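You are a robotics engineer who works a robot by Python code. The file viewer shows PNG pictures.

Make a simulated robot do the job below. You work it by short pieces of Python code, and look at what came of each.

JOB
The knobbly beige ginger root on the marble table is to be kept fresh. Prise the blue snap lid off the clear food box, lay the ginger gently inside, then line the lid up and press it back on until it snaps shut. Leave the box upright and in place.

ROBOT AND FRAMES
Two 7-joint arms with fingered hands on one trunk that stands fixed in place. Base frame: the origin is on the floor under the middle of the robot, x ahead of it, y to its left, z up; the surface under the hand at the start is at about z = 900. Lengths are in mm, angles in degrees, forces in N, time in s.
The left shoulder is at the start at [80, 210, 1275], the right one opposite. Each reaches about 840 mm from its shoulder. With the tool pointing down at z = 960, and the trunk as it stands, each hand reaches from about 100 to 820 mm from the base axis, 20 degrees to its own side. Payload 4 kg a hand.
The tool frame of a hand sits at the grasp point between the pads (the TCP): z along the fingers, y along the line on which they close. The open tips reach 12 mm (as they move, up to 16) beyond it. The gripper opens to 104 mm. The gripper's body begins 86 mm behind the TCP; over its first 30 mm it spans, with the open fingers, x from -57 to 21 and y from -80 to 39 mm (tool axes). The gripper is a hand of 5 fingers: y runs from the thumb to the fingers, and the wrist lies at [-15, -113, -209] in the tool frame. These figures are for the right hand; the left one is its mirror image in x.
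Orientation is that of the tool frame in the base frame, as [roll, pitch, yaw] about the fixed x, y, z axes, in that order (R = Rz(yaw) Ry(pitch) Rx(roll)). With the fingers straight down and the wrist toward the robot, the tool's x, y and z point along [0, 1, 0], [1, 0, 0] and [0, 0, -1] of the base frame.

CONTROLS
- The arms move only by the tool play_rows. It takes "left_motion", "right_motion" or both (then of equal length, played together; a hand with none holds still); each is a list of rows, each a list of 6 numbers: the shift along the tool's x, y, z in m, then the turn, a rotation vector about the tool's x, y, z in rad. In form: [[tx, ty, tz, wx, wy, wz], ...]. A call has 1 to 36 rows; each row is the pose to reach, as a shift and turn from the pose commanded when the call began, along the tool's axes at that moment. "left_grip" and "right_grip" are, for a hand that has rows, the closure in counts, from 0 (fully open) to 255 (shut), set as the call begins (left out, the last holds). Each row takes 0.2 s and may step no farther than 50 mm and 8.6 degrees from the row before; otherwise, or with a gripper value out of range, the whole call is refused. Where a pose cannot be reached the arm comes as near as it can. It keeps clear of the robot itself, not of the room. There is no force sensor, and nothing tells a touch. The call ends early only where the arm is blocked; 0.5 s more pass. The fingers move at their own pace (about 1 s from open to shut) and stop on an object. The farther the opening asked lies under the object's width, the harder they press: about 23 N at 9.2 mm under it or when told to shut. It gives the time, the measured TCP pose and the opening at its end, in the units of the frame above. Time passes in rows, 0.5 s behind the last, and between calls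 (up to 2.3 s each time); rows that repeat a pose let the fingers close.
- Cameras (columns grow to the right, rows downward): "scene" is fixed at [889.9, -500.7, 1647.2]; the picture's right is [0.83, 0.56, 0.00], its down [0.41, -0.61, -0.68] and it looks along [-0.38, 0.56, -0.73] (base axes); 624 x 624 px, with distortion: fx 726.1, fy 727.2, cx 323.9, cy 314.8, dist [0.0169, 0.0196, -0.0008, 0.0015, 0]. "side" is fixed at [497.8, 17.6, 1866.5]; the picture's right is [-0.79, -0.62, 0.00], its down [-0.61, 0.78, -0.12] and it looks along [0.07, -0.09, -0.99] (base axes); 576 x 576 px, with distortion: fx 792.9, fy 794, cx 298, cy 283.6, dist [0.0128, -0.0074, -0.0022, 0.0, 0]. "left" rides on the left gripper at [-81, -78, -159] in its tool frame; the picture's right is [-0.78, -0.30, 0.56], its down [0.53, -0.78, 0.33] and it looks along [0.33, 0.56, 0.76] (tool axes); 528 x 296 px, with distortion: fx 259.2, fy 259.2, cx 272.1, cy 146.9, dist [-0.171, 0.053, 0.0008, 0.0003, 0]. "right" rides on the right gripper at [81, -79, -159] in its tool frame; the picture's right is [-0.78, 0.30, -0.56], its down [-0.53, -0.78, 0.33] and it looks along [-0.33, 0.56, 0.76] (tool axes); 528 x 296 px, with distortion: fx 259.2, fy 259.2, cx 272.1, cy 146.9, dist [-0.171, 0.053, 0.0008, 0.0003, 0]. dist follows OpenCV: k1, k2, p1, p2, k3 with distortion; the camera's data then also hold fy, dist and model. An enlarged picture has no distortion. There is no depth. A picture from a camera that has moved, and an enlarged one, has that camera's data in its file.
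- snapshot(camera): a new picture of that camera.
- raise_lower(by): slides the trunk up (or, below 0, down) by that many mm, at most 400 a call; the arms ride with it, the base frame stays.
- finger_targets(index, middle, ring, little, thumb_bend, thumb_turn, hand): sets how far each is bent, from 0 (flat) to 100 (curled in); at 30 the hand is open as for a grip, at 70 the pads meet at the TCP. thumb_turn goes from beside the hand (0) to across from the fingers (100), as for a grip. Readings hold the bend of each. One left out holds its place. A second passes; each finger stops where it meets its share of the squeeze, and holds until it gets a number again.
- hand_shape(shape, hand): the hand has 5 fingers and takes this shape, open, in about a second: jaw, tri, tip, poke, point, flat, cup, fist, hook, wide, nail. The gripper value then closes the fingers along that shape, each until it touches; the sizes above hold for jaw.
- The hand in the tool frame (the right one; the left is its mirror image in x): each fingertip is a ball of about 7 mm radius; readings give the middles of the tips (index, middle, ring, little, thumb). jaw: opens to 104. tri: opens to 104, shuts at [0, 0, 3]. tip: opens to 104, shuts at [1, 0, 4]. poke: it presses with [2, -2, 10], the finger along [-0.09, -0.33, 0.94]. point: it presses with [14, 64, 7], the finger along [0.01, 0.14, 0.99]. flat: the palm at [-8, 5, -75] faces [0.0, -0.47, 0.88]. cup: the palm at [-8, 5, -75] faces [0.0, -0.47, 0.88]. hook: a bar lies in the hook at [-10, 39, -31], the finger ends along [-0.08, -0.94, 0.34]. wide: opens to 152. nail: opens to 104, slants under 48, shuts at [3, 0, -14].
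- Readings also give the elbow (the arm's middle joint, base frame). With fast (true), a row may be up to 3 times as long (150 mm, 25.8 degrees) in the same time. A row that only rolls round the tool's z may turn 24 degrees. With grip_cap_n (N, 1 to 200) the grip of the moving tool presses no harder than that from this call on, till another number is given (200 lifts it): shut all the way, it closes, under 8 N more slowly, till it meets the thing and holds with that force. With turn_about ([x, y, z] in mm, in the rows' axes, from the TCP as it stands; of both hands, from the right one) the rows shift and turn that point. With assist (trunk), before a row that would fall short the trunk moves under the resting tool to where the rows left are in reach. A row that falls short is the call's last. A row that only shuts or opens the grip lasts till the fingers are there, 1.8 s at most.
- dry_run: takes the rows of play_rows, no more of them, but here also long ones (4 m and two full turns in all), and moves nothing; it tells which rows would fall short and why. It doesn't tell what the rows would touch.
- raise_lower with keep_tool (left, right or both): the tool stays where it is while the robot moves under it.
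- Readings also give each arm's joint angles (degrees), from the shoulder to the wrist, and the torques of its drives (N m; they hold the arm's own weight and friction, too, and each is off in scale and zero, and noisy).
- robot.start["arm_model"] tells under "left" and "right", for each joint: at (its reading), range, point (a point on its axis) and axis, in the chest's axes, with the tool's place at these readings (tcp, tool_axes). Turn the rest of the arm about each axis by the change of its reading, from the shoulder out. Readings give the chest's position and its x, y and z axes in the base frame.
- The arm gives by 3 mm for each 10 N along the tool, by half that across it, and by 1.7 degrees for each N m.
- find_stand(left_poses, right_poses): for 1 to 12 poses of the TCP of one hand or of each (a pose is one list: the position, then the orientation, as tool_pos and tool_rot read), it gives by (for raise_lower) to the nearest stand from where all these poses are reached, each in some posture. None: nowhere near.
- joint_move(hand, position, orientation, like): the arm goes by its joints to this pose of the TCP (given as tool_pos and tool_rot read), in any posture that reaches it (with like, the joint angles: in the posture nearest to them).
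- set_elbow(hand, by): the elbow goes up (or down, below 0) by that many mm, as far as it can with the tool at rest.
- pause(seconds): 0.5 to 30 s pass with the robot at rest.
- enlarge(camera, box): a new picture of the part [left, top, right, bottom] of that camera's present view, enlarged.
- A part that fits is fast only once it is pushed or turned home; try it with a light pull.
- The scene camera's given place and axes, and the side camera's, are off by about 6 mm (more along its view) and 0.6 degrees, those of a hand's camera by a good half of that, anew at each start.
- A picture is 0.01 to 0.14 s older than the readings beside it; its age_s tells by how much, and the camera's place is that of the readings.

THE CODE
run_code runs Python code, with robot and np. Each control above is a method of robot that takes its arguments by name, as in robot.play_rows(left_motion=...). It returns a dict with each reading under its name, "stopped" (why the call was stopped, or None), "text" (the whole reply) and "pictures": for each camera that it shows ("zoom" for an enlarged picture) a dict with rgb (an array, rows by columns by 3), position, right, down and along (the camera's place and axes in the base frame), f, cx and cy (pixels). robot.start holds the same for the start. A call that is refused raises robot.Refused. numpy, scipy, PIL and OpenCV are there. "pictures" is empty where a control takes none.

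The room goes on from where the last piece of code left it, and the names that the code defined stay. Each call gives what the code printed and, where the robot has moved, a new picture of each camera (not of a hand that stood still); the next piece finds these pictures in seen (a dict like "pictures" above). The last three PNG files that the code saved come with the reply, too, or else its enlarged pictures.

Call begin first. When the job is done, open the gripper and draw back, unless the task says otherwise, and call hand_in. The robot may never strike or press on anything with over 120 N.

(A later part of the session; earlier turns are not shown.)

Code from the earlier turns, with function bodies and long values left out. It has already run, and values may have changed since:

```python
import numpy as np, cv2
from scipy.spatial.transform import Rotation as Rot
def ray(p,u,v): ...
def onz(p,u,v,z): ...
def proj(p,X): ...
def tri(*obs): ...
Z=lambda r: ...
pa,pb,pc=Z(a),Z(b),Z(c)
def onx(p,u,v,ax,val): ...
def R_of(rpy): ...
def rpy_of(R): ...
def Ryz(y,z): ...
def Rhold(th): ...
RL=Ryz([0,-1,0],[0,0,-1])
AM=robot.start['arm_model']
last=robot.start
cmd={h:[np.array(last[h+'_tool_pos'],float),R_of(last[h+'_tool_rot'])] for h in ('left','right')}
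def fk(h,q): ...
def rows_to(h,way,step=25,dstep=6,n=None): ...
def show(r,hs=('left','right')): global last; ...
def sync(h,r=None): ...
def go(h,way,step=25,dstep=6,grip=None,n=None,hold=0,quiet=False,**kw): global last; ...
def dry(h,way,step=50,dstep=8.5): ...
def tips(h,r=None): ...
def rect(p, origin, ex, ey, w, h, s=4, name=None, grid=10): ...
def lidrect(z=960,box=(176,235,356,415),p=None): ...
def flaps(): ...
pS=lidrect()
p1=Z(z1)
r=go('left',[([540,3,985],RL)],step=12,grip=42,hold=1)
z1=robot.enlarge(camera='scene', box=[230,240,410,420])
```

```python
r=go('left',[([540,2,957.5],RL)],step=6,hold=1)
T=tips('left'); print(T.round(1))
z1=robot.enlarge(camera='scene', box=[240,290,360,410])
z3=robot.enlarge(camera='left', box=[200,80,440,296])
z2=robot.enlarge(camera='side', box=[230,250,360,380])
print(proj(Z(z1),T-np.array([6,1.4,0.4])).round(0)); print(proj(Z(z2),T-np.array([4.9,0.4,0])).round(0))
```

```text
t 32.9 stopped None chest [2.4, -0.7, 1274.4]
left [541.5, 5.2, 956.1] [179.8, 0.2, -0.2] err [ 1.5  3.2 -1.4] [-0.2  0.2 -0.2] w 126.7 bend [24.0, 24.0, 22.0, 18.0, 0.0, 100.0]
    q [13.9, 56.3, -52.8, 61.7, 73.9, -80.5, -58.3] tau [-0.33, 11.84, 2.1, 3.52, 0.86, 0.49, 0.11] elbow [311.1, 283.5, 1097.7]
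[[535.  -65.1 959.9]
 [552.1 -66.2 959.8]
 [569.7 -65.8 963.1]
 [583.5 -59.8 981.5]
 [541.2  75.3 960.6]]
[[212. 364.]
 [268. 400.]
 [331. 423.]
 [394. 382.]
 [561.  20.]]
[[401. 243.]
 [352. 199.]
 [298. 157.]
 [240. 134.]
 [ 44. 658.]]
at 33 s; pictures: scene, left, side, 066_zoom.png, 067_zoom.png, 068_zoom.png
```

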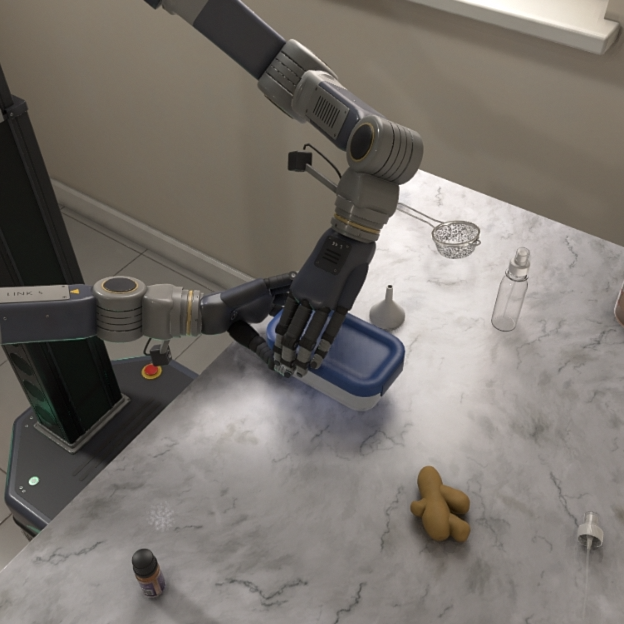

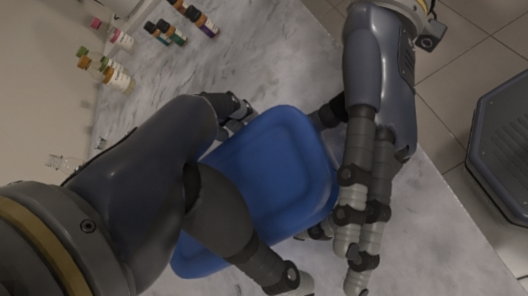

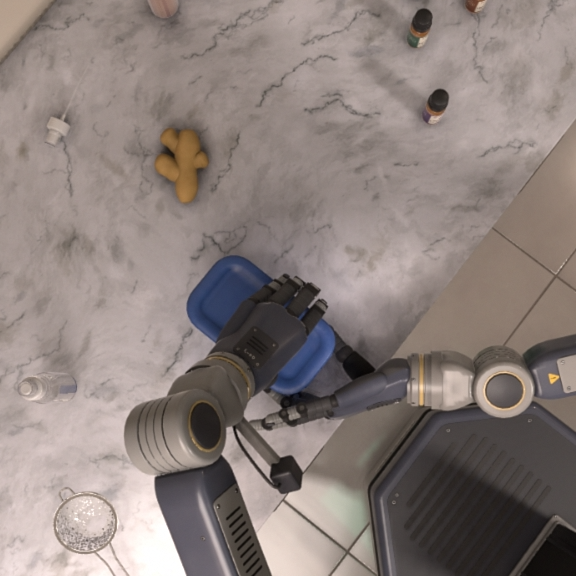

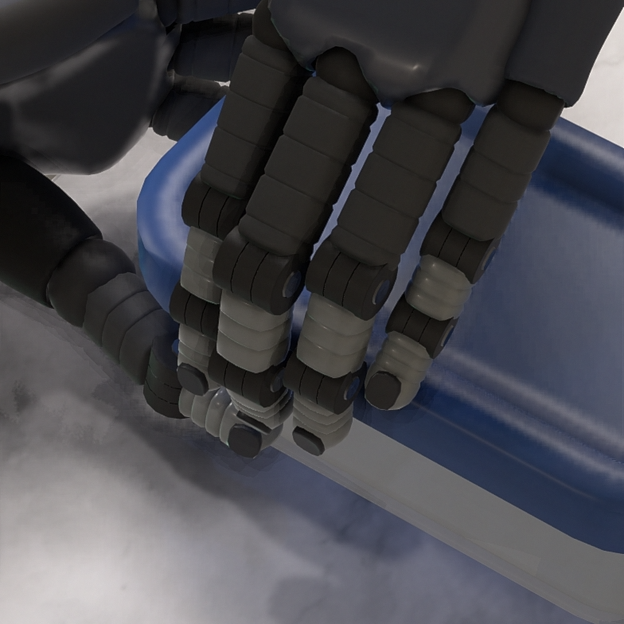

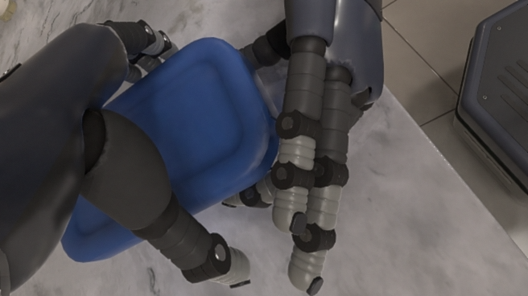

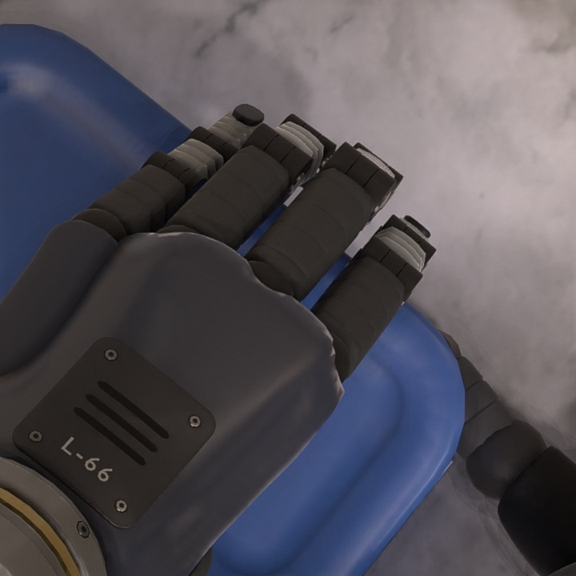

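```python
r=go('left',[([539,-3,958],RL)],step=3,hold=1)
r=go('left',[(cmd['left'][0],None)],grip=76,hold=2); print(r['left_fingertips']); print(tips('left').round(1))
r=go('left',[(cmd['left'][0],None)],grip=120,hold=4); print(r['left_fingertips']); print(tips('left').round(1))
show(r); print(r['right_fingertips'])
z1=robot.enlarge(camera='scene', box=[240,280,420,430])
z3=robot.enlarge(camera='left', box=[160,80,420,296])
```

```text
t 33.7 stopped None chest [2.3, -0.8, 1274.4]
left [539.3, -0.1, 955.2] [179.8, 0.3, -0.2] err [ 0.3  2.9 -2.8] [-0.2  0.3 -0.2] w 126.7 bend [24.0, 24.0, 22.0, 18.0, 0.0, 100.0]
    q [13.1, 56.4, -52.8, 61.6, 73.7, -80.2, -57.8] tau [-1.17, 12.46, 2.17, 3.22, 0.88, 0.57, 0.11] elbow [312.5, 280.0, 1097.8]
t 35.2 stopped None chest [2.0, -1.0, 1274.4]
left [539.6, -3.4, 958.7] [179.5, 0.2, -0.3] err [ 0.6 -0.4  0.7] [-0.5  0.2 -0.3] w 107.5 bend [28.0, 29.0, 29.0, 29.0, 36.0, 97.0]
    q [13.0, 56.4, -52.7, 61.7, 74.0, -80.0, -57.7] tau [2.38, 11.56, 1.51, 1.63, -0.57, -0.33, -0.14] elbow [312.0, 278.4, 1095.6]
[[-6.0, 59.6, 1.4], [11.0, 61.5, 2.6], [27.9, 60.9, -0.1], [42.4, 57.7, -19.5], [0.7, -60.7, 1.5]]
[[533.3 -63.  957.8]
 [550.3 -65.  956.6]
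 [567.2 -64.4 959.2]
 [581.8 -61.1 978.6]
 [540.6  57.3 956.7]]
t 36.9 stopped None chest [1.9, -0.6, 1274.4]
left [539.9, -1.9, 958.7] [179.7, 0.3, -0.5] err [0.9 1.1 0.7] [-0.3  0.3 -0.5] w 95.4 bend [30.0, 33.0, 34.0, 37.0, 40.0, 98.0]
    q [12.9, 56.7, -52.6, 61.4, 74.0, -80.4, -57.8] tau [0.52, 11.29, 1.15, 1.84, 0.02, 0.21, 0.01] elbow [312.2, 280.4, 1101.1]
[[-5.9, 59.6, 2.3], [11.6, 55.3, 3.9], [27.3, 55.6, -0.4], [43.6, 51.4, -15.8], [0.1, -52.7, 3.4]]
[[533.5 -61.5 956.7]
 [551.  -57.3 955. ]
 [566.7 -57.7 959.2]
 [583.1 -53.6 974.5]
 [540.4  50.8 955. ]]
t 36.9 stopped None chest [1.9, -0.6, 1274.4]
left [539.9, -1.9, 958.7] [179.7, 0.3, -0.5] err [0.9 1.1 0.7] [-0.3  0.3 -0.5] w 95.4 bend [30.0, 33.0, 34.0, 37.0, 40.0, 98.0]
    q [12.9, 56.7, -52.6, 61.4, 74.0, -80.4, -57.8] tau [0.52, 11.29, 1.15, 1.84, 0.02, 0.21, 0.01] elbow [312.2, 280.4, 1101.1]
right [526.2, -6.7, 923.0] [179.3, 79.7, 179.3] err [-1.8  1.8  2. ] [ 0.1  0.3 -0. ] w 70.1 bend [39.0, 37.0, 0.0, 0.0, 10.0, 99.0]
    q [60.4, 30.9, -114.8, 90.2, -78.3, -14.2, 25.5] tau [1.52, 5.76, 7.25, 7.17, -0.61, -1.04, 0.14] elbow [146.9, -356.7, 1024.2]
[[11.3, 44.6, 6.3], [-14.0, 47.6, 9.6], [-32.0, 97.8, -23.9], [-55.1, 78.0, -38.7], [0.0, -39.7, 5.8]]
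at 37 s; pictures: scene, left, side, 073_zoom.png, 074_zoom.png
```

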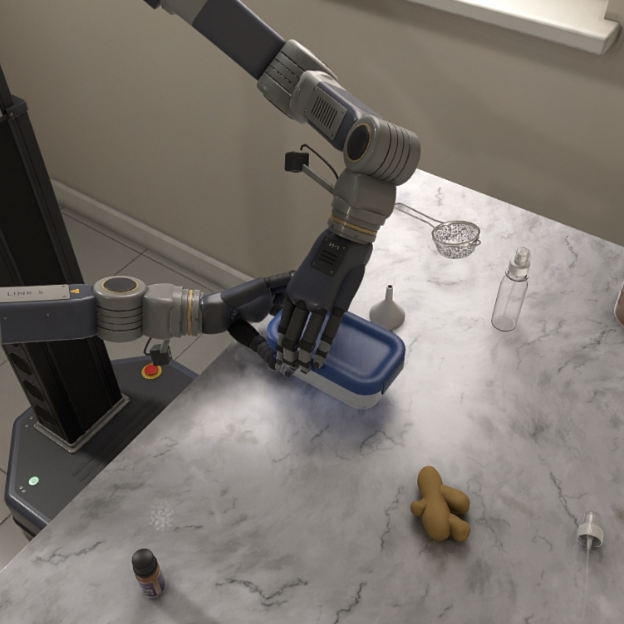

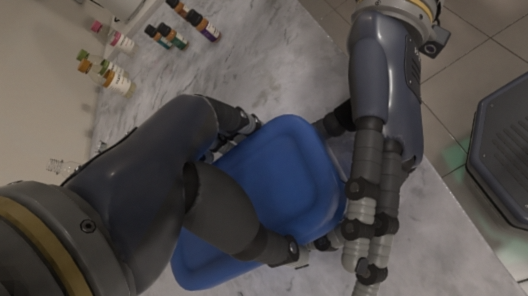

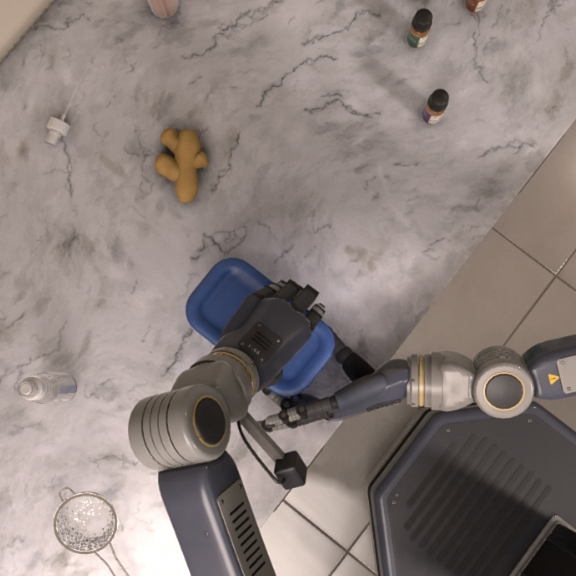

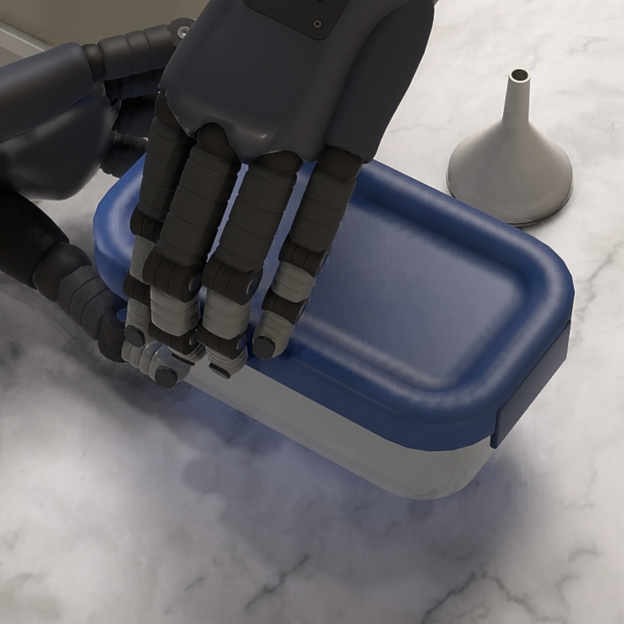

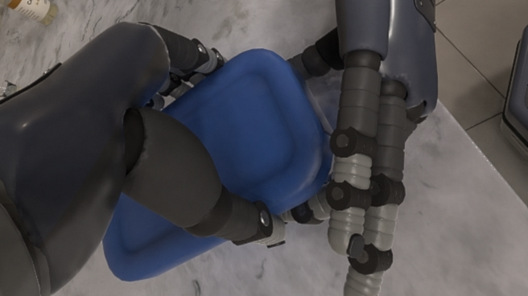

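```python
grip_pose=[np.array(last['left_tool_pos']),R_of(last['left_tool_rot'])]; grip_cmd=[cmd['left'][0].copy(),cmd['left'][1].copy()]
ref_left=Z(z3); ref_scene=Z(z1)
for k in range(2):
    r=go('left',[(cmd['left'][0]+[0,0,5],None)],step=2,quiet=True); show(r); print(r['left_fingertips'],r['right_fingertips'])
z1=robot.enlarge(camera='scene', box=[240,280,420,430])
z3=robot.enlarge(camera='left', box=[160,80,420,296])
```

```text
t 37.8 stopped None chest [2.5, -0.8, 1274.4]
left [539.6, -0.8, 961.8] [179.7, 0.4, -0.4] err [ 0.6  2.2 -1.2] [-0.3  0.4 -0.4] w 95.5 bend [30.0, 33.0, 34.0, 37.0, 40.0, 98.0]
    q [13.1, 56.7, -52.5, 61.7, 74.0, -80.7, -57.6] tau [2.07, 12.29, 3.17, 2.94, 0.29, 0.14, 0.1] elbow [314.8, 279.9, 1101.7]
right [526.4, -8.2, 922.7] [178.8, 79.9, 178.9] err [-1.6  0.3  1.7] [0.2 0.1 0.1] w 70.1 bend [39.0, 37.0, 0.0, 0.0, 10.0, 99.0]
    q [60.3, 31.0, -114.8, 90.3, -78.1, -14.3, 25.2] tau [1.1, 6.06, 7.17, 7.01, -0.2, -1.17, 0.11] elbow [145.9, -355.9, 1023.6]
[[-5.9, 59.6, 2.3], [11.6, 55.3, 3.9], [27.3, 55.6, -0.4], [42.1, 49.6, -14.8], [0.1, -51.8, 3.4]] [[11.3, 44.6, 6.3], [-14.0, 47.6, 9.6], [-32.0, 97.8, -23.9], [-55.1, 78.0, -38.7], [0.0, -39.7, 5.8]]
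t 38.8 stopped None chest [2.4, -0.7, 1274.4]
left [540.2, -0.5, 963.1] [179.7, 0.5, -0.3] err [ 1.2  2.5 -4.9] [-0.3  0.5 -0.3] w 95.4 bend [30.0, 33.0, 33.0, 38.0, 40.0, 98.0]
    q [13.1, 56.9, -52.3, 61.9, 74.1, -81.0, -57.3] tau [1.09, 13.52, 3.14, 3.27, 0.55, 0.31, 0.08] elbow [315.1, 280.0, 1101.1]
right [528.7, -8.4, 924.5] [179.2, 80.5, 179.5] err [0.7 0.1 3.5] [ 0.1 -0.5  0.3] w 70.1 bend [39.0, 37.0, 0.0, 0.0, 10.0, 99.0]
    q [60.5, 30.9, -114.7, 90.2, -79.9, -14.0, 26.4] tau [1.59, 5.23, 6.18, 4.34, -0.16, -0.77, 0.17] elbow [141.0, -360.5, 1021.1]
[[-5.9, 59.6, 2.3], [11.6, 55.3, 3.9], [27.4, 54.4, 1.5], [42.1, 49.6, -14.8], [-0.2, -52.7, 2.7]] [[11.3, 44.6, 6.3], [-14.0, 47.6, 9.6], [-32.0, 97.8, -23.9], [-55.1, 78.0, -38.7], [-1.2, -40.2, 6.6]]
at 39 s; pictures: scene, left, side, 078_zoom.png, 079_zoom.png
```

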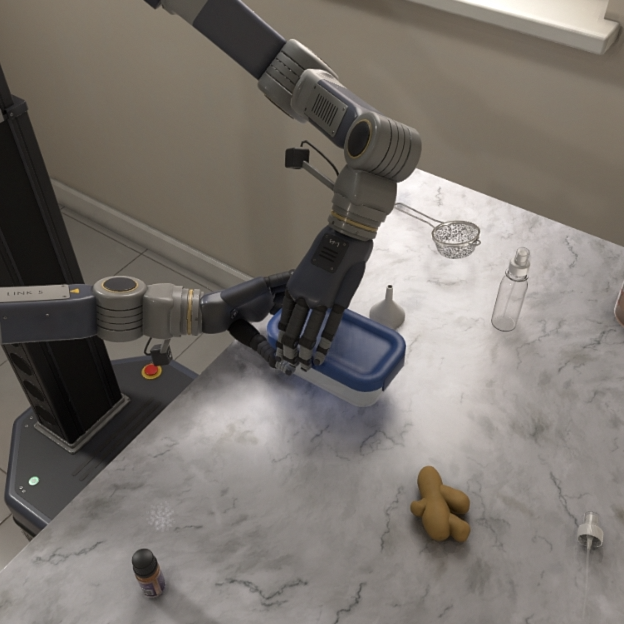

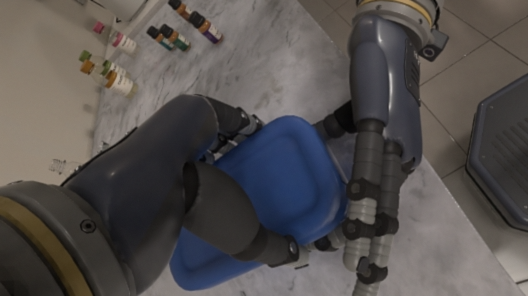

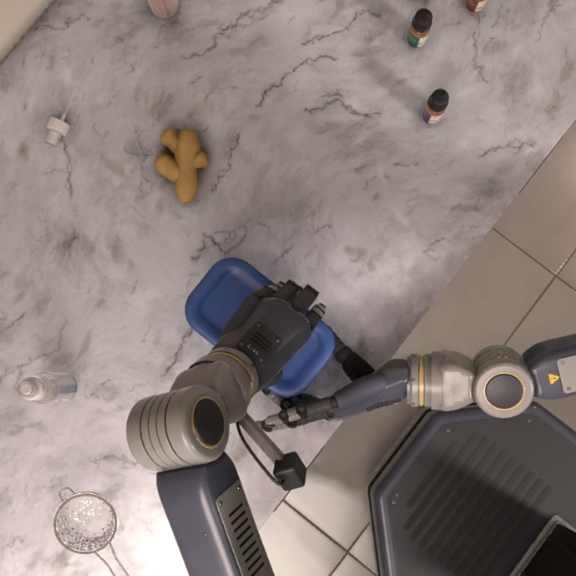

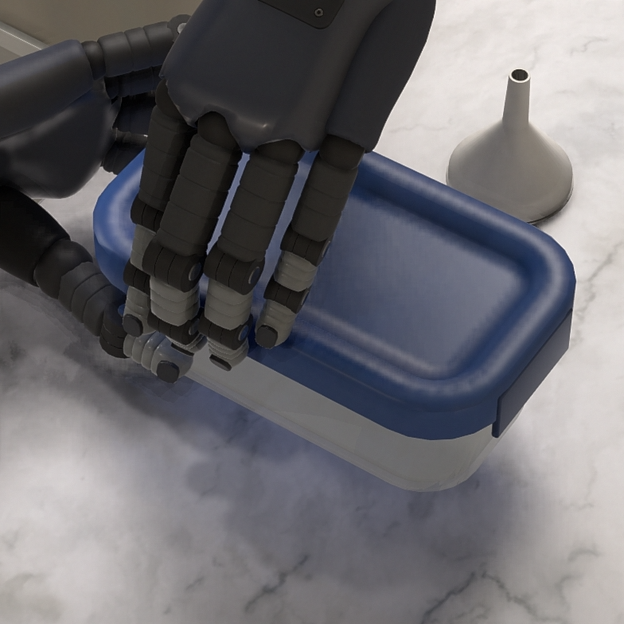

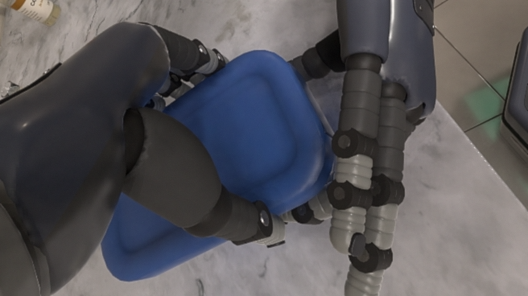

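```python
for k in range(3):
    r=go('left',[(cmd['left'][0]+[0,0,3],None)],step=1.5,quiet=True)
    e=np.array(r['left_tool_pos'])-cmd['left'][0]
    print(r['left_tool_pos'],e.round(1),r['left_width'],r['right_tool_pos'],r['right_width'],r['left_joint torques'],r['right_joint torques']); print('   ',r['left_fingertips'],r['right_fingertips'])
    if e[2]>-2.5: break
z1=robot.enlarge(camera='scene', box=[240,280,420,430])
z3=robot.enlarge(camera='left', box=[160,80,420,296])
```

```text
[538.9, -1.4, 969.8] [-0.1  1.6 -1.2] 95.0 [528.9, -9.3, 922.8] 70.1 [0.49, 13.42, 2.34, 3.0, 0.45, 0.58, 0.05] [0.4, 5.73, 6.39, 5.67, -0.14, -0.69, 0.21]
    [[-5.9, 59.6, 2.3], [11.6, 55.3, 3.9], [27.3, 54.4, 1.9], [42.1, 49.6, -14.8], [-0.2, -52.7, 2.7]] [[11.3, 44.6, 6.3], [-13.9, 48.7, 8.8], [-32.0, 97.8, -23.9], [-55.1, 78.0, -38.7], [-1.6, -40.3, 6.0]]
at 40 s; pictures: scene, left, side, 082_zoom.png, 083_zoom.png
```

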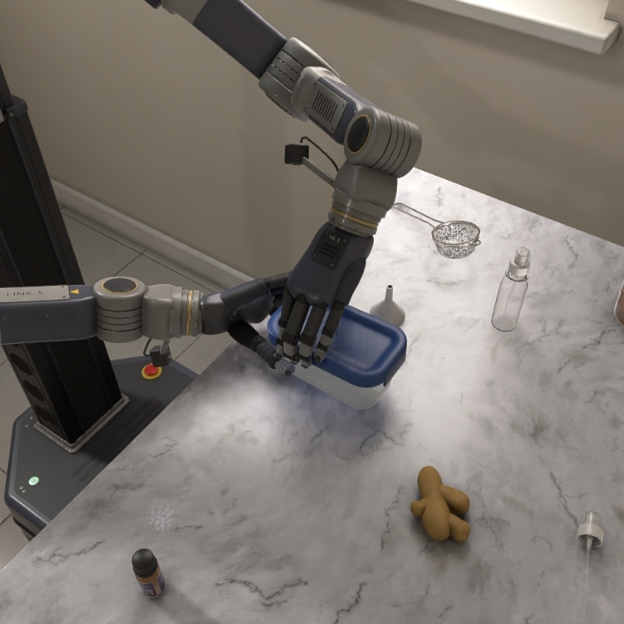

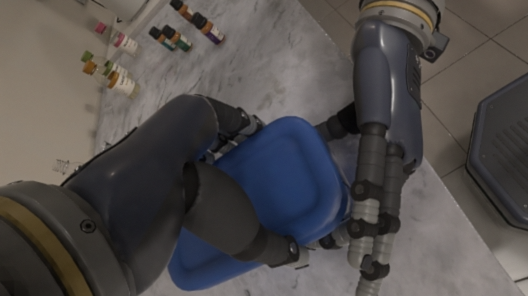

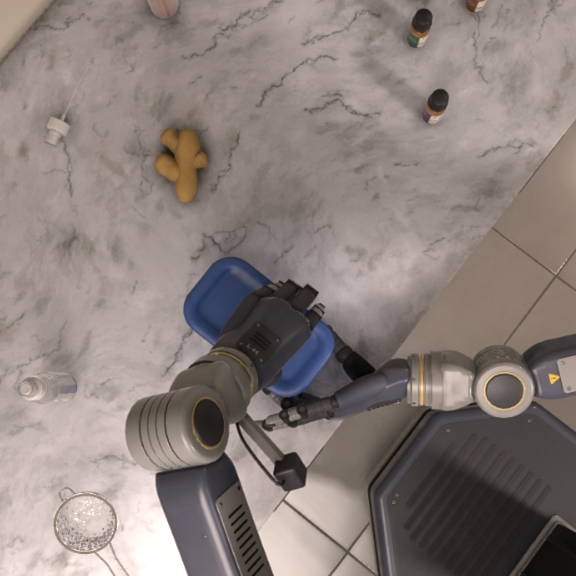

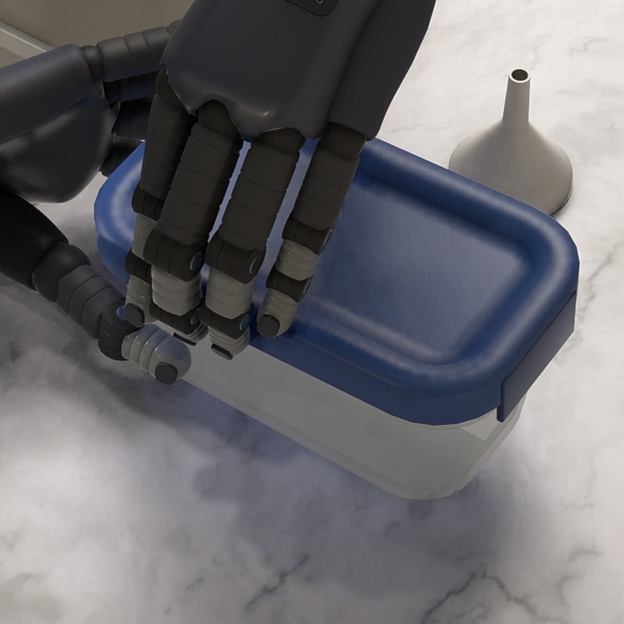

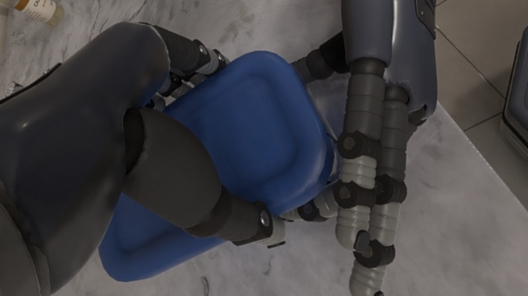

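```python
r=go('left',[(cmd['left'][0]+[0,0,18],None)],step=3,quiet=True); show(r)
r=go('left',[(cmd['left'][0]+[8,0,40],None)],step=8,quiet=True); show(r); print(r['left_fingertips'])
z1=robot.enlarge(camera='scene', box=[240,240,430,430])
z3=robot.enlarge(camera='left', box=[160,80,420,296])
```

```text
t 41.3 stopped None chest [2.4, -0.7, 1274.4]
left [539.1, -0.4, 987.1] [179.8, 0.4, -0.2] err [ 0.1  2.6 -1.9] [-0.2  0.4 -0.2] w 94.7 bend [30.0, 33.0, 34.0, 38.0, 40.0, 98.0]
    q [13.2, 58.9, -51.4, 63.7, 74.4, -83.3, -54.9] tau [-1.64, 12.76, 2.68, 2.51, 0.91, 0.66, 0.12] elbow [320.4, 279.0, 1107.6]
right [528.8, -9.6, 922.7] [-179.8, 80.2, -179.6] err [ 0.8 -1.1  1.7] [-0.  -0.2  0.2] w 70.4 bend [39.0, 37.0, 0.0, 0.0, 9.0, 99.0]
    q [60.7, 30.9, -115.0, 90.2, -79.2, -14.3, 25.8] tau [-0.05, 4.55, 5.57, 7.63, -0.53, -0.51, 0.19] elbow [145.1, -361.2, 1019.6]
t 42.9 stopped None chest [2.5, -0.8, 1274.1]
left [548.2, -1.7, 1026.2] [179.8, 0.4, -0.3] err [ 1.2  1.3 -2.8] [-0.2  0.4 -0.3] w 93.2 bend [30.0, 34.0, 34.0, 38.0, 40.0, 98.0]
    q [12.3, 64.1, -50.5, 62.7, 77.2, -86.0, -52.6] tau [-0.28, 13.22, 2.96, 2.1, 0.97, 0.53, 0.0] elbow [334.8, 280.6, 1132.7]
right [528.9, -9.7, 922.7] [-179.8, 80.2, -179.6] err [ 0.9 -1.2  1.7] [-0.  -0.2  0.2] w 70.4 bend [39.0, 37.0, 0.0, 0.0, 9.0, 99.0]
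    q [60.7, 31.0, -115.0, 90.3, -79.0, -14.3, 25.7] tau [0.07, 5.24, 5.57, 7.4, -0.42, -0.44, 0.2] elbow [145.1, -361.2, 1019.6]
[[-5.4, 58.0, 2.9], [11.6, 53.2, 4.5], [27.3, 54.5, 2.0], [42.1, 49.6, -14.8], [-0.7, -53.3, 1.5]]
at 43 s; pictures: scene, left, side, 087_zoom.png, 088_zoom.png
```

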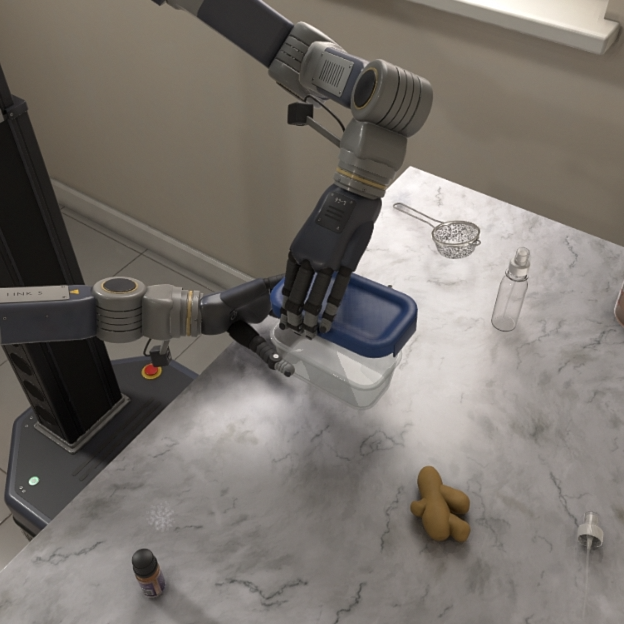

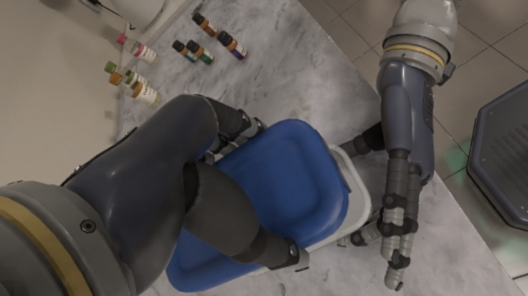

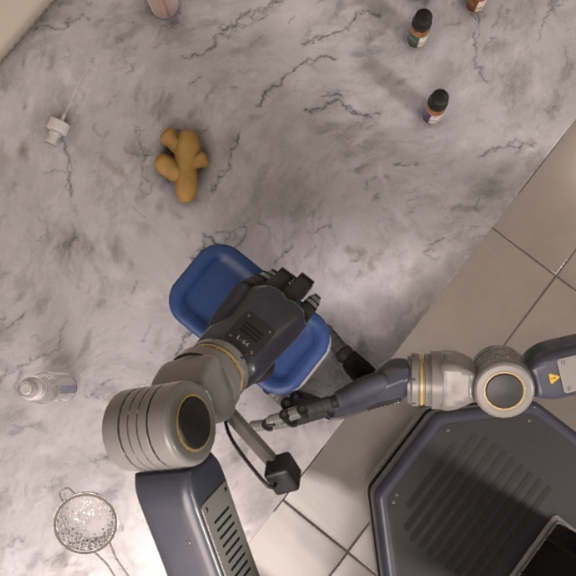

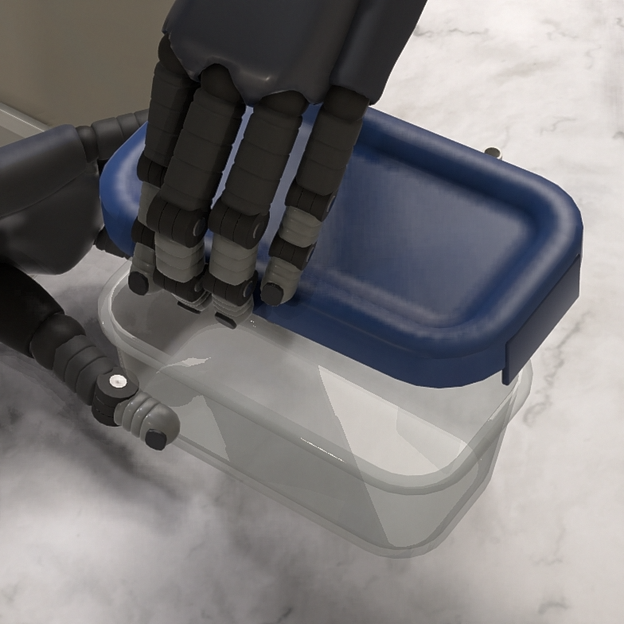

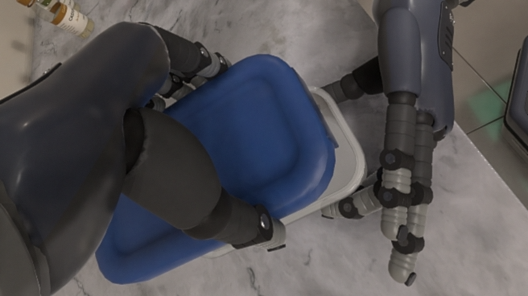

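```python
r=go('left',[([548,0,1060],None),([530,190,1080],None)],step=15); print(r['left_fingertips'])
zl=robot.enlarge(camera='left', box=[160,80,420,296])
zb=robot.enlarge(camera='side', box=[176,235,356,415])
r=robot.finger_targets(hand='right',index=30,middle=30,thumb_bend=28); show(r); print(r['right_fingertips'],r['left_fingertips'])
zb2=robot.enlarge(camera='side', box=[176,235,356,415])
```

```text
t 46.8 stopped None chest [3.4, 1.4, 1273.6]
left [529.5, 193.2, 1079.0] [179.8, 0.4, -0.2] err [-0.5  3.2 -1. ] [-0.2  0.4 -0.2] w 93.1 bend [30.0, 34.0, 35.0, 39.0, 39.0, 98.0]
    q [35.3, 66.3, -45.0, 68.4, 84.2, -104.5, -64.1] tau [-0.51, 12.63, 1.9, 2.32, 0.89, 0.42, 0.12] elbow [292.3, 376.6, 1139.6]
[[-5.3, 57.0, 3.7], [11.6, 53.2, 4.5], [27.3, 52.7, 1.3], [43.3, 48.0, -15.7], [0.5, -55.5, 2.2]]
t 48.1 stopped None chest [3.3, 1.4, 1273.6]
left [529.8, 193.0, 1079.1] [179.8, 0.4, -0.2] err [-0.2  3.  -0.9] [-0.2  0.4 -0.2] w 92.6 bend [31.0, 34.0, 35.0, 39.0, 40.0, 98.0]
    q [35.2, 66.4, -45.0, 68.3, 84.2, -104.5, -64.1] tau [-0.79, 12.72, 2.21, 1.99, 0.95, 0.49, 0.05] elbow [292.3, 376.6, 1139.6]
right [529.1, -9.2, 923.0] [-179.8, 80.3, -179.6] err [ 1.1 -0.7  2. ] [-0.  -0.3  0.2] w 99.7 bend [32.0, 29.0, 0.0, 0.0, 33.0, 100.0]
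    q [60.7, 30.9, -114.9, 90.2, -79.1, -14.3, 25.8] tau [0.28, 4.7, 5.36, 7.05, -0.36, -0.42, 0.25] elbow [141.7, -359.4, 1019.2]
[[6.4, 56.1, 4.4], [-11.5, 61.0, 4.6], [-32.0, 97.8, -23.9], [-55.1, 78.0, -38.7], [-3.5, -58.5, 2.3]] [[-6.0, 57.1, 3.3], [11.2, 54.5, 4.1], [28.2, 54.4, 0.3], [43.4, 48.7, -15.2], [0.0, -54.2, 2.2]]
at 48 s; pictures: scene, right, left, side, 091_zoom.png, 092_zoom.png, 094_zoom.png
```

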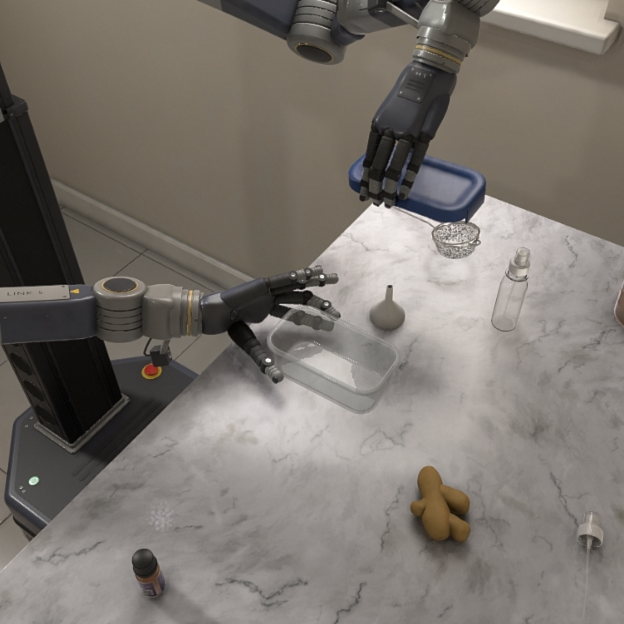

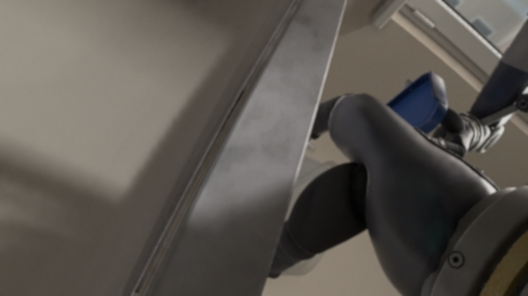

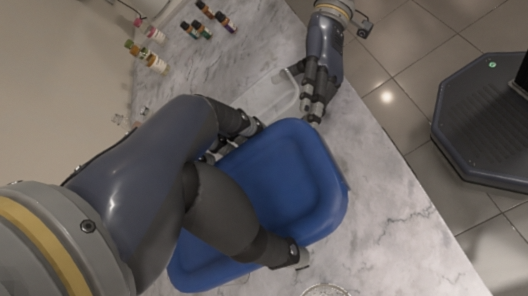

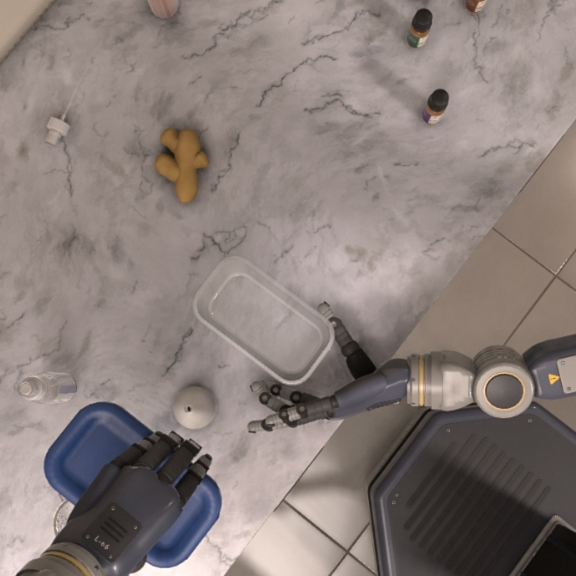

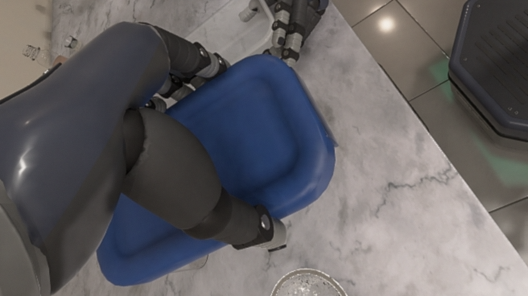

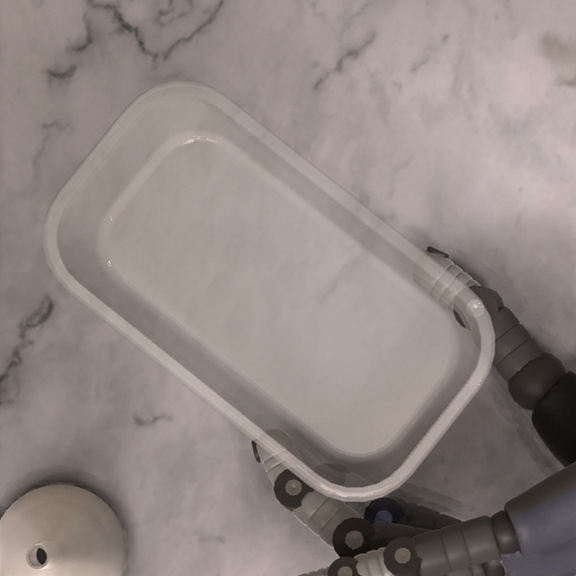

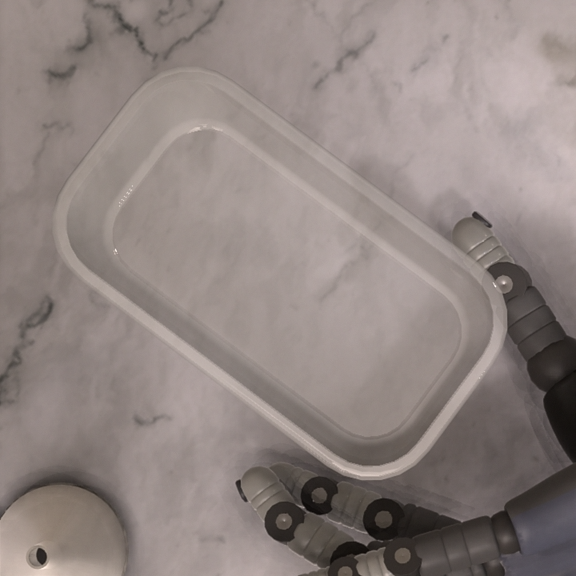

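```python
r=go('right',[([500,-11,923],None),([435,-11,935],None),([430,-30,1040],Rhold(20))],step=12)
zb=robot.enlarge(camera='side', box=[176,235,356,415]); zs=robot.enlarge(camera='scene', box=[255,285,415,425])
im=pc['rgb'].astype(int); m=((im[...,0]-im[...,2])>45).astype(np.uint8)
cs,_=cv2.findContours(m,cv2.RETR_EXTERNAL,cv2.CHAIN_APPROX_NONE); cc=max(cs,key=cv2.contourArea)[:,0]
OFF=np.array([4.9,0.4,0])
G=np.array([onz(pc,u,v,914) for u,v in cc[::2]])+OFF
M=cv2.moments(G[:,:2].astype(np.float32)); Gc=np.array([M['m10'],M['m01']])/M['m00']; print('centroid',Gc)
for hd in range(95,160,5):
    u=np.array([np.cos(np.radians(hd)),np.sin(np.radians(hd))]); n=np.array([-u[1],u[0]])
    a_=(G[:,:2]-Gc)@u; b_=(G[:,:2]-Gc)@n
    print(hd,'len',a_.min().round(1),a_.max().round(1),'wid',b_.min().round(1),b_.max().round(1),np.ptp(b_).round(1))
def topview(p,c,z,w,h,s=4,name=None,off=OFF):
    # x up, y left ; true coordinates
    q=dict(p); q['position']=np.array(p['position'])+off
    return rect(q,[c[0]+h/2,c[1]+w/2,z],[0,-1,0],[-1,0,0],w,h,s=s,name=name)
topview(Z(zb),(575,-10),961,140,190,s=4,name='r1.png')
topview(Z(zb),(575,-10),904,140,190,s=4,name='r2.png')
topview(pc,(780,-100),914,120,120,s=5,name='r3.png');
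```

```text
t 52.1 stopped None chest [3.2, 1.1, 1273.4]
right [431.0, -31.0, 1043.6] [-179.6, 70.2, -179.5] err [ 1.  -1.   3.6] [-0.1 -0.2  0.1] w 102.0 bend [30.0, 30.0, 0.0, 0.0, 33.0, 100.0]
    q [60.9, 55.9, -123.0, 129.0, -22.0, -42.2, -6.1] tau [-0.28, 5.92, 5.87, 5.14, -1.11, 0.13, 0.21] elbow [189.0, -439.8, 1114.9]
centroid [ 779.55517148 -102.92699977]
95 len -40.5 42.3 wid -41.0 38.0 79.0
100 len -41.2 44.5 wid -39.4 35.3 74.7
105 len -41.8 46.4 wid -37.7 32.5 70.2
110 len -42.1 48.1 wid -36.0 31.5 67.5
115 len -42.2 49.5 wid -33.9 32.2 66.1
120 len -42.1 50.5 wid -33.2 32.6 65.9
125 len -42.3 51.1 wid -33.7 32.8 66.5
130 len -43.6 51.5 wid -33.9 32.8 66.8
135 len -44.7 51.7 wid -34.1 32.7 66.7
140 len -45.6 51.6 wid -34.0 32.3 66.4
145 len -46.3 51.3 wid -33.8 31.8 65.6
150 len -46.6 50.7 wid -33.5 31.2 64.7
155 len -46.5 49.6 wid -33.0 31.4 64.4
at 52 s; pictures: scene, right, side, r1.png, r2.png, r3.png
```

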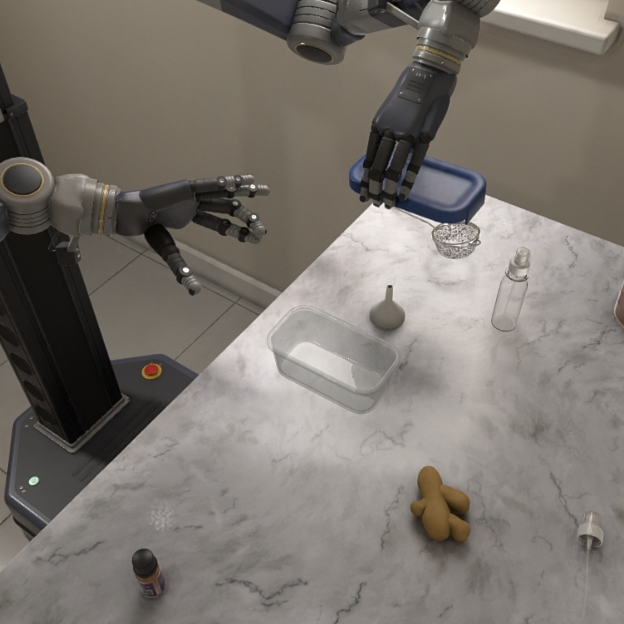

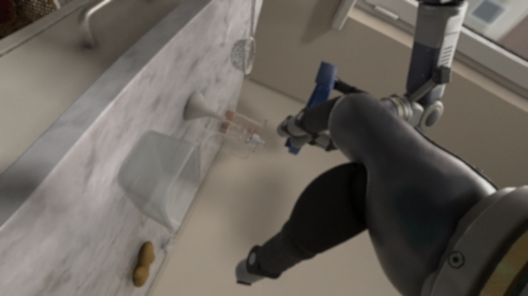

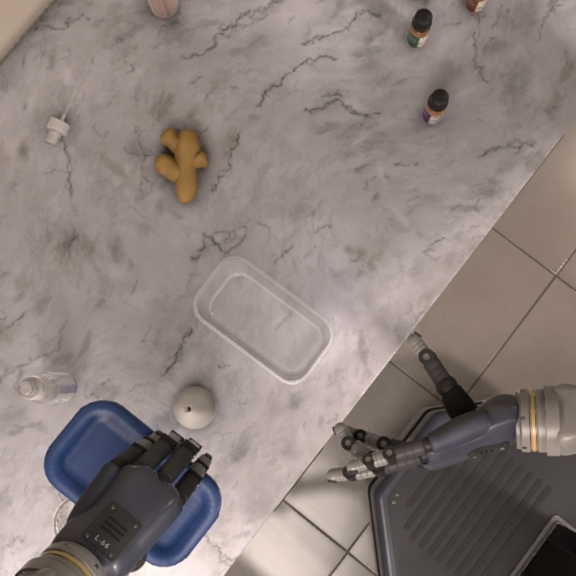

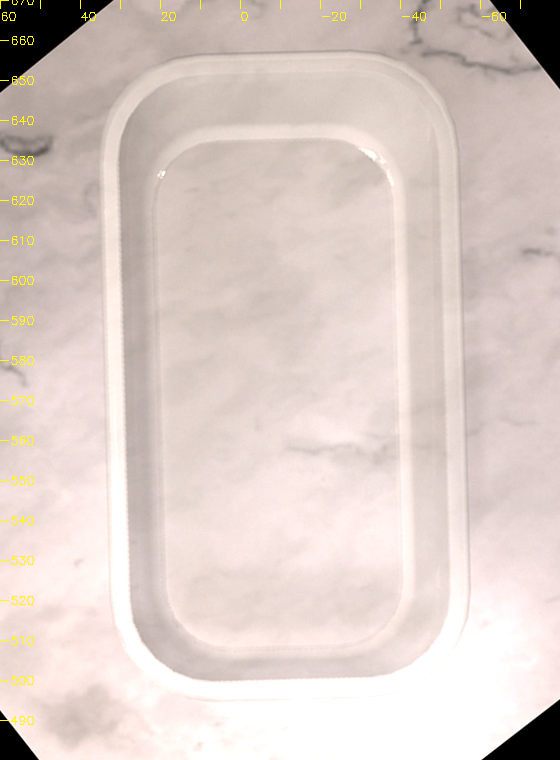

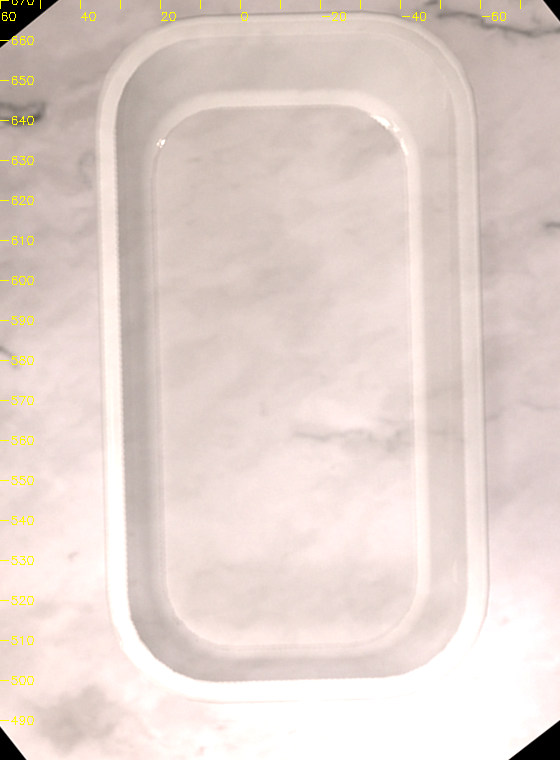

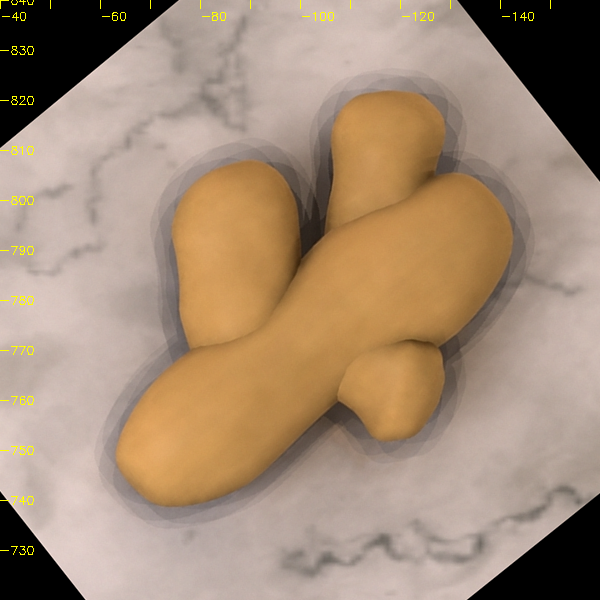

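```python
def Rdown(hd,tilt=0,lean=0):
    # closing axis heading hd; tilt>0: fingers point outward (wrist nearer); lean>0: little-finger side up (right hand)
    y=[np.cos(np.radians(hd)),np.sin(np.radians(hd)),0]
    R=Ryz(y,[0,0,-1])
    return R@Rot.from_euler('x',-tilt,degrees=True).as_matrix()@Rot.from_euler('y',-lean,degrees=True).as_matrix()
print(Rdown(0,10).round(2)); print(Rdown(0,0,10).round(2))
for tilt in (0,3,6):
    r=robot.find_stand(right_poses=[[783,-101,917]+rpy_of(Rdown(6,tilt)),[770,-101,980]+rpy_of(Rdown(6,tilt))])
    print(tilt,r['text'])
for hd in (-40,-60,-80):
    r=robot.find_stand(right_poses=[[620,-190,917]+rpy_of(Rdown(hd,0))]); print(hd,r['text'])
for hd in (40,60,80):
    r=robot.find_stand(right_poses=[[620,-190,917]+rpy_of(Rdown(hd,0,12)),[576,-11,920]+rpy_of(Rdown(0,0,12))]); print(hd,r['text'])
```

```text
[[ 0.    0.98  0.17]
 [ 1.    0.    0.  ]
 [ 0.    0.17 -0.98]]
[[ 0.    1.    0.  ]
 [ 0.98  0.   -0.17]
 [-0.17  0.   -0.98]]
0 by: None
3 by: None
6 by: None
-40 by: 0.0
-60 by: -100.0
-80 by: -100.0
40 by: 0.0
60 by: 0.0
80 by: -100.0
at 52 s; pictures: scene, side
```

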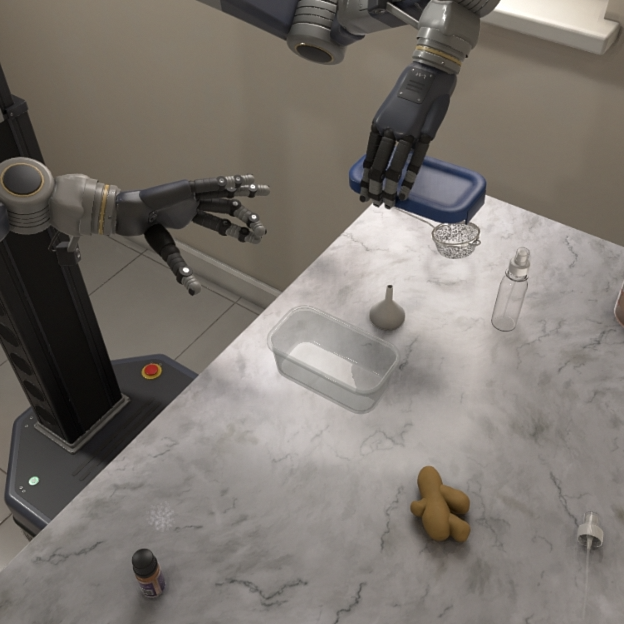

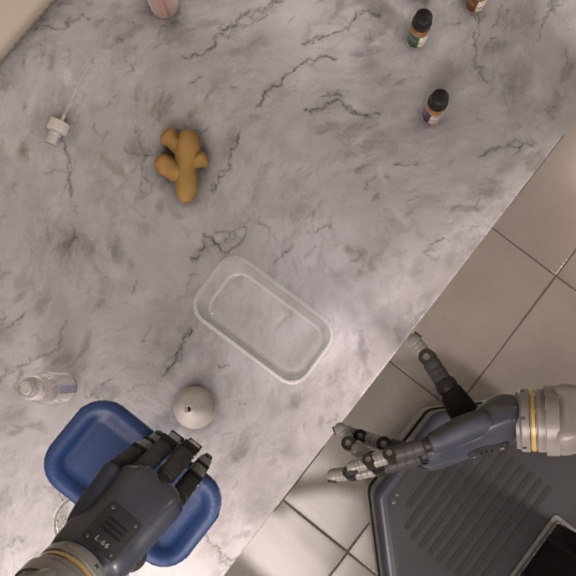

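```python
from scipy.optimize import least_squares
def ik(h,p,R,q0,dz=0,w=0.02):
    lo,hi=np.array(AM[h]['range']).T
    q0=np.clip(np.array(q0,float),lo+1.1,hi-1.1)
    def f(q):
        P,RR_,_=fk(h,q)
        return np.r_[P+[0,0,dz]-p,np.degrees(Rot.from_matrix(RR_@R.T).as_rotvec())*3,(q-q0)*w]
    s=least_squares(f,q0,bounds=(lo+1,hi-1))
    return s.x.round(0),np.linalg.norm(s.fun[:3]).round(1),(np.linalg.norm(s.fun[3:6])/3).round(1)
for dz in (0,-100,-160):
  for tilt in (0,5,10,15,20):
    print(dz,tilt,ik('right',np.array([783,-101,917]),Rdown(6,tilt),[0,70,-20,30,30,-70,20],dz))
for tilt in (6,10,14,18,24):
    r=robot.find_stand(right_poses=[[783,-101,917]+rpy_of(Rdown(6,tilt))]); print(tilt,r['text'])
```

```text
0 0 (array([ -7.,  74., -27.,   3.,  24., -37.,   4.]), np.float64(8.7), np.float64(2.8))
0 5 (array([ -7.,  73., -27.,   3.,  23., -34.,   4.]), np.float64(1.4), np.float64(0.4))
0 10 (array([ -4.,  66., -29.,  16.,  20., -34.,  10.]), np.float64(0.0), np.float64(0.0))
0 15 (array([ -1.,  61., -30.,  25.,  15., -31.,  15.]), np.float64(0.0), np.float64(0.0))
0 20 (array([ -0.,  56., -30.,  30.,   9., -27.,  19.]), np.float64(0.0), np.float64(0.0))
-100 0 (array([ -7.,  84., -26.,   3.,  24., -50.,   3.]), np.float64(0.5), np.float64(0.2))
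-100 5 (array([ -3.,  75., -28.,  21.,  22., -52.,   8.]), np.float64(0.0), np.float64(0.0))
-100 10 (array([ -0.,  69., -29.,  31.,  19., -50.,  12.]), np.float64(0.0), np.float64(0.0))
-100 15 (array([  1.,  64., -30.,  38.,  16., -47.,  14.]), np.float64(0.0), np.float64(0.0))
-100 20 (array([  3.,  60., -30.,  44.,  12., -44.,  16.]), np.float64(0.0), np.float64(0.0))
-160 0 (array([ -7.,  89., -26.,   4.,  24., -56.,   3.]), np.float64(0.0), np.float64(0.0))
-160 5 (array([ -2.,  80., -28.,  23.,  22., -59.,   8.]), np.float64(0.0), np.float64(0.0))
-160 10 (array([  0.,  74., -29.,  33.,  20., -57.,  11.]), np.float64(0.0), np.float64(0.0))
-160 15 (array([  2.,  69., -29.,  41.,  17., -55.,  14.]), np.float64(0.0), np.float64(0.0))
-160 20 (array([  3.,  65., -29.,  47.,  14., -51.,  16.]), np.float64(0.0), np.float64(0.0))
6 by: None
10 by: -100.0
14 by: -200.0
18 by: -200.0
24 by: -200.0
at 52 s; pictures: scene, side
```

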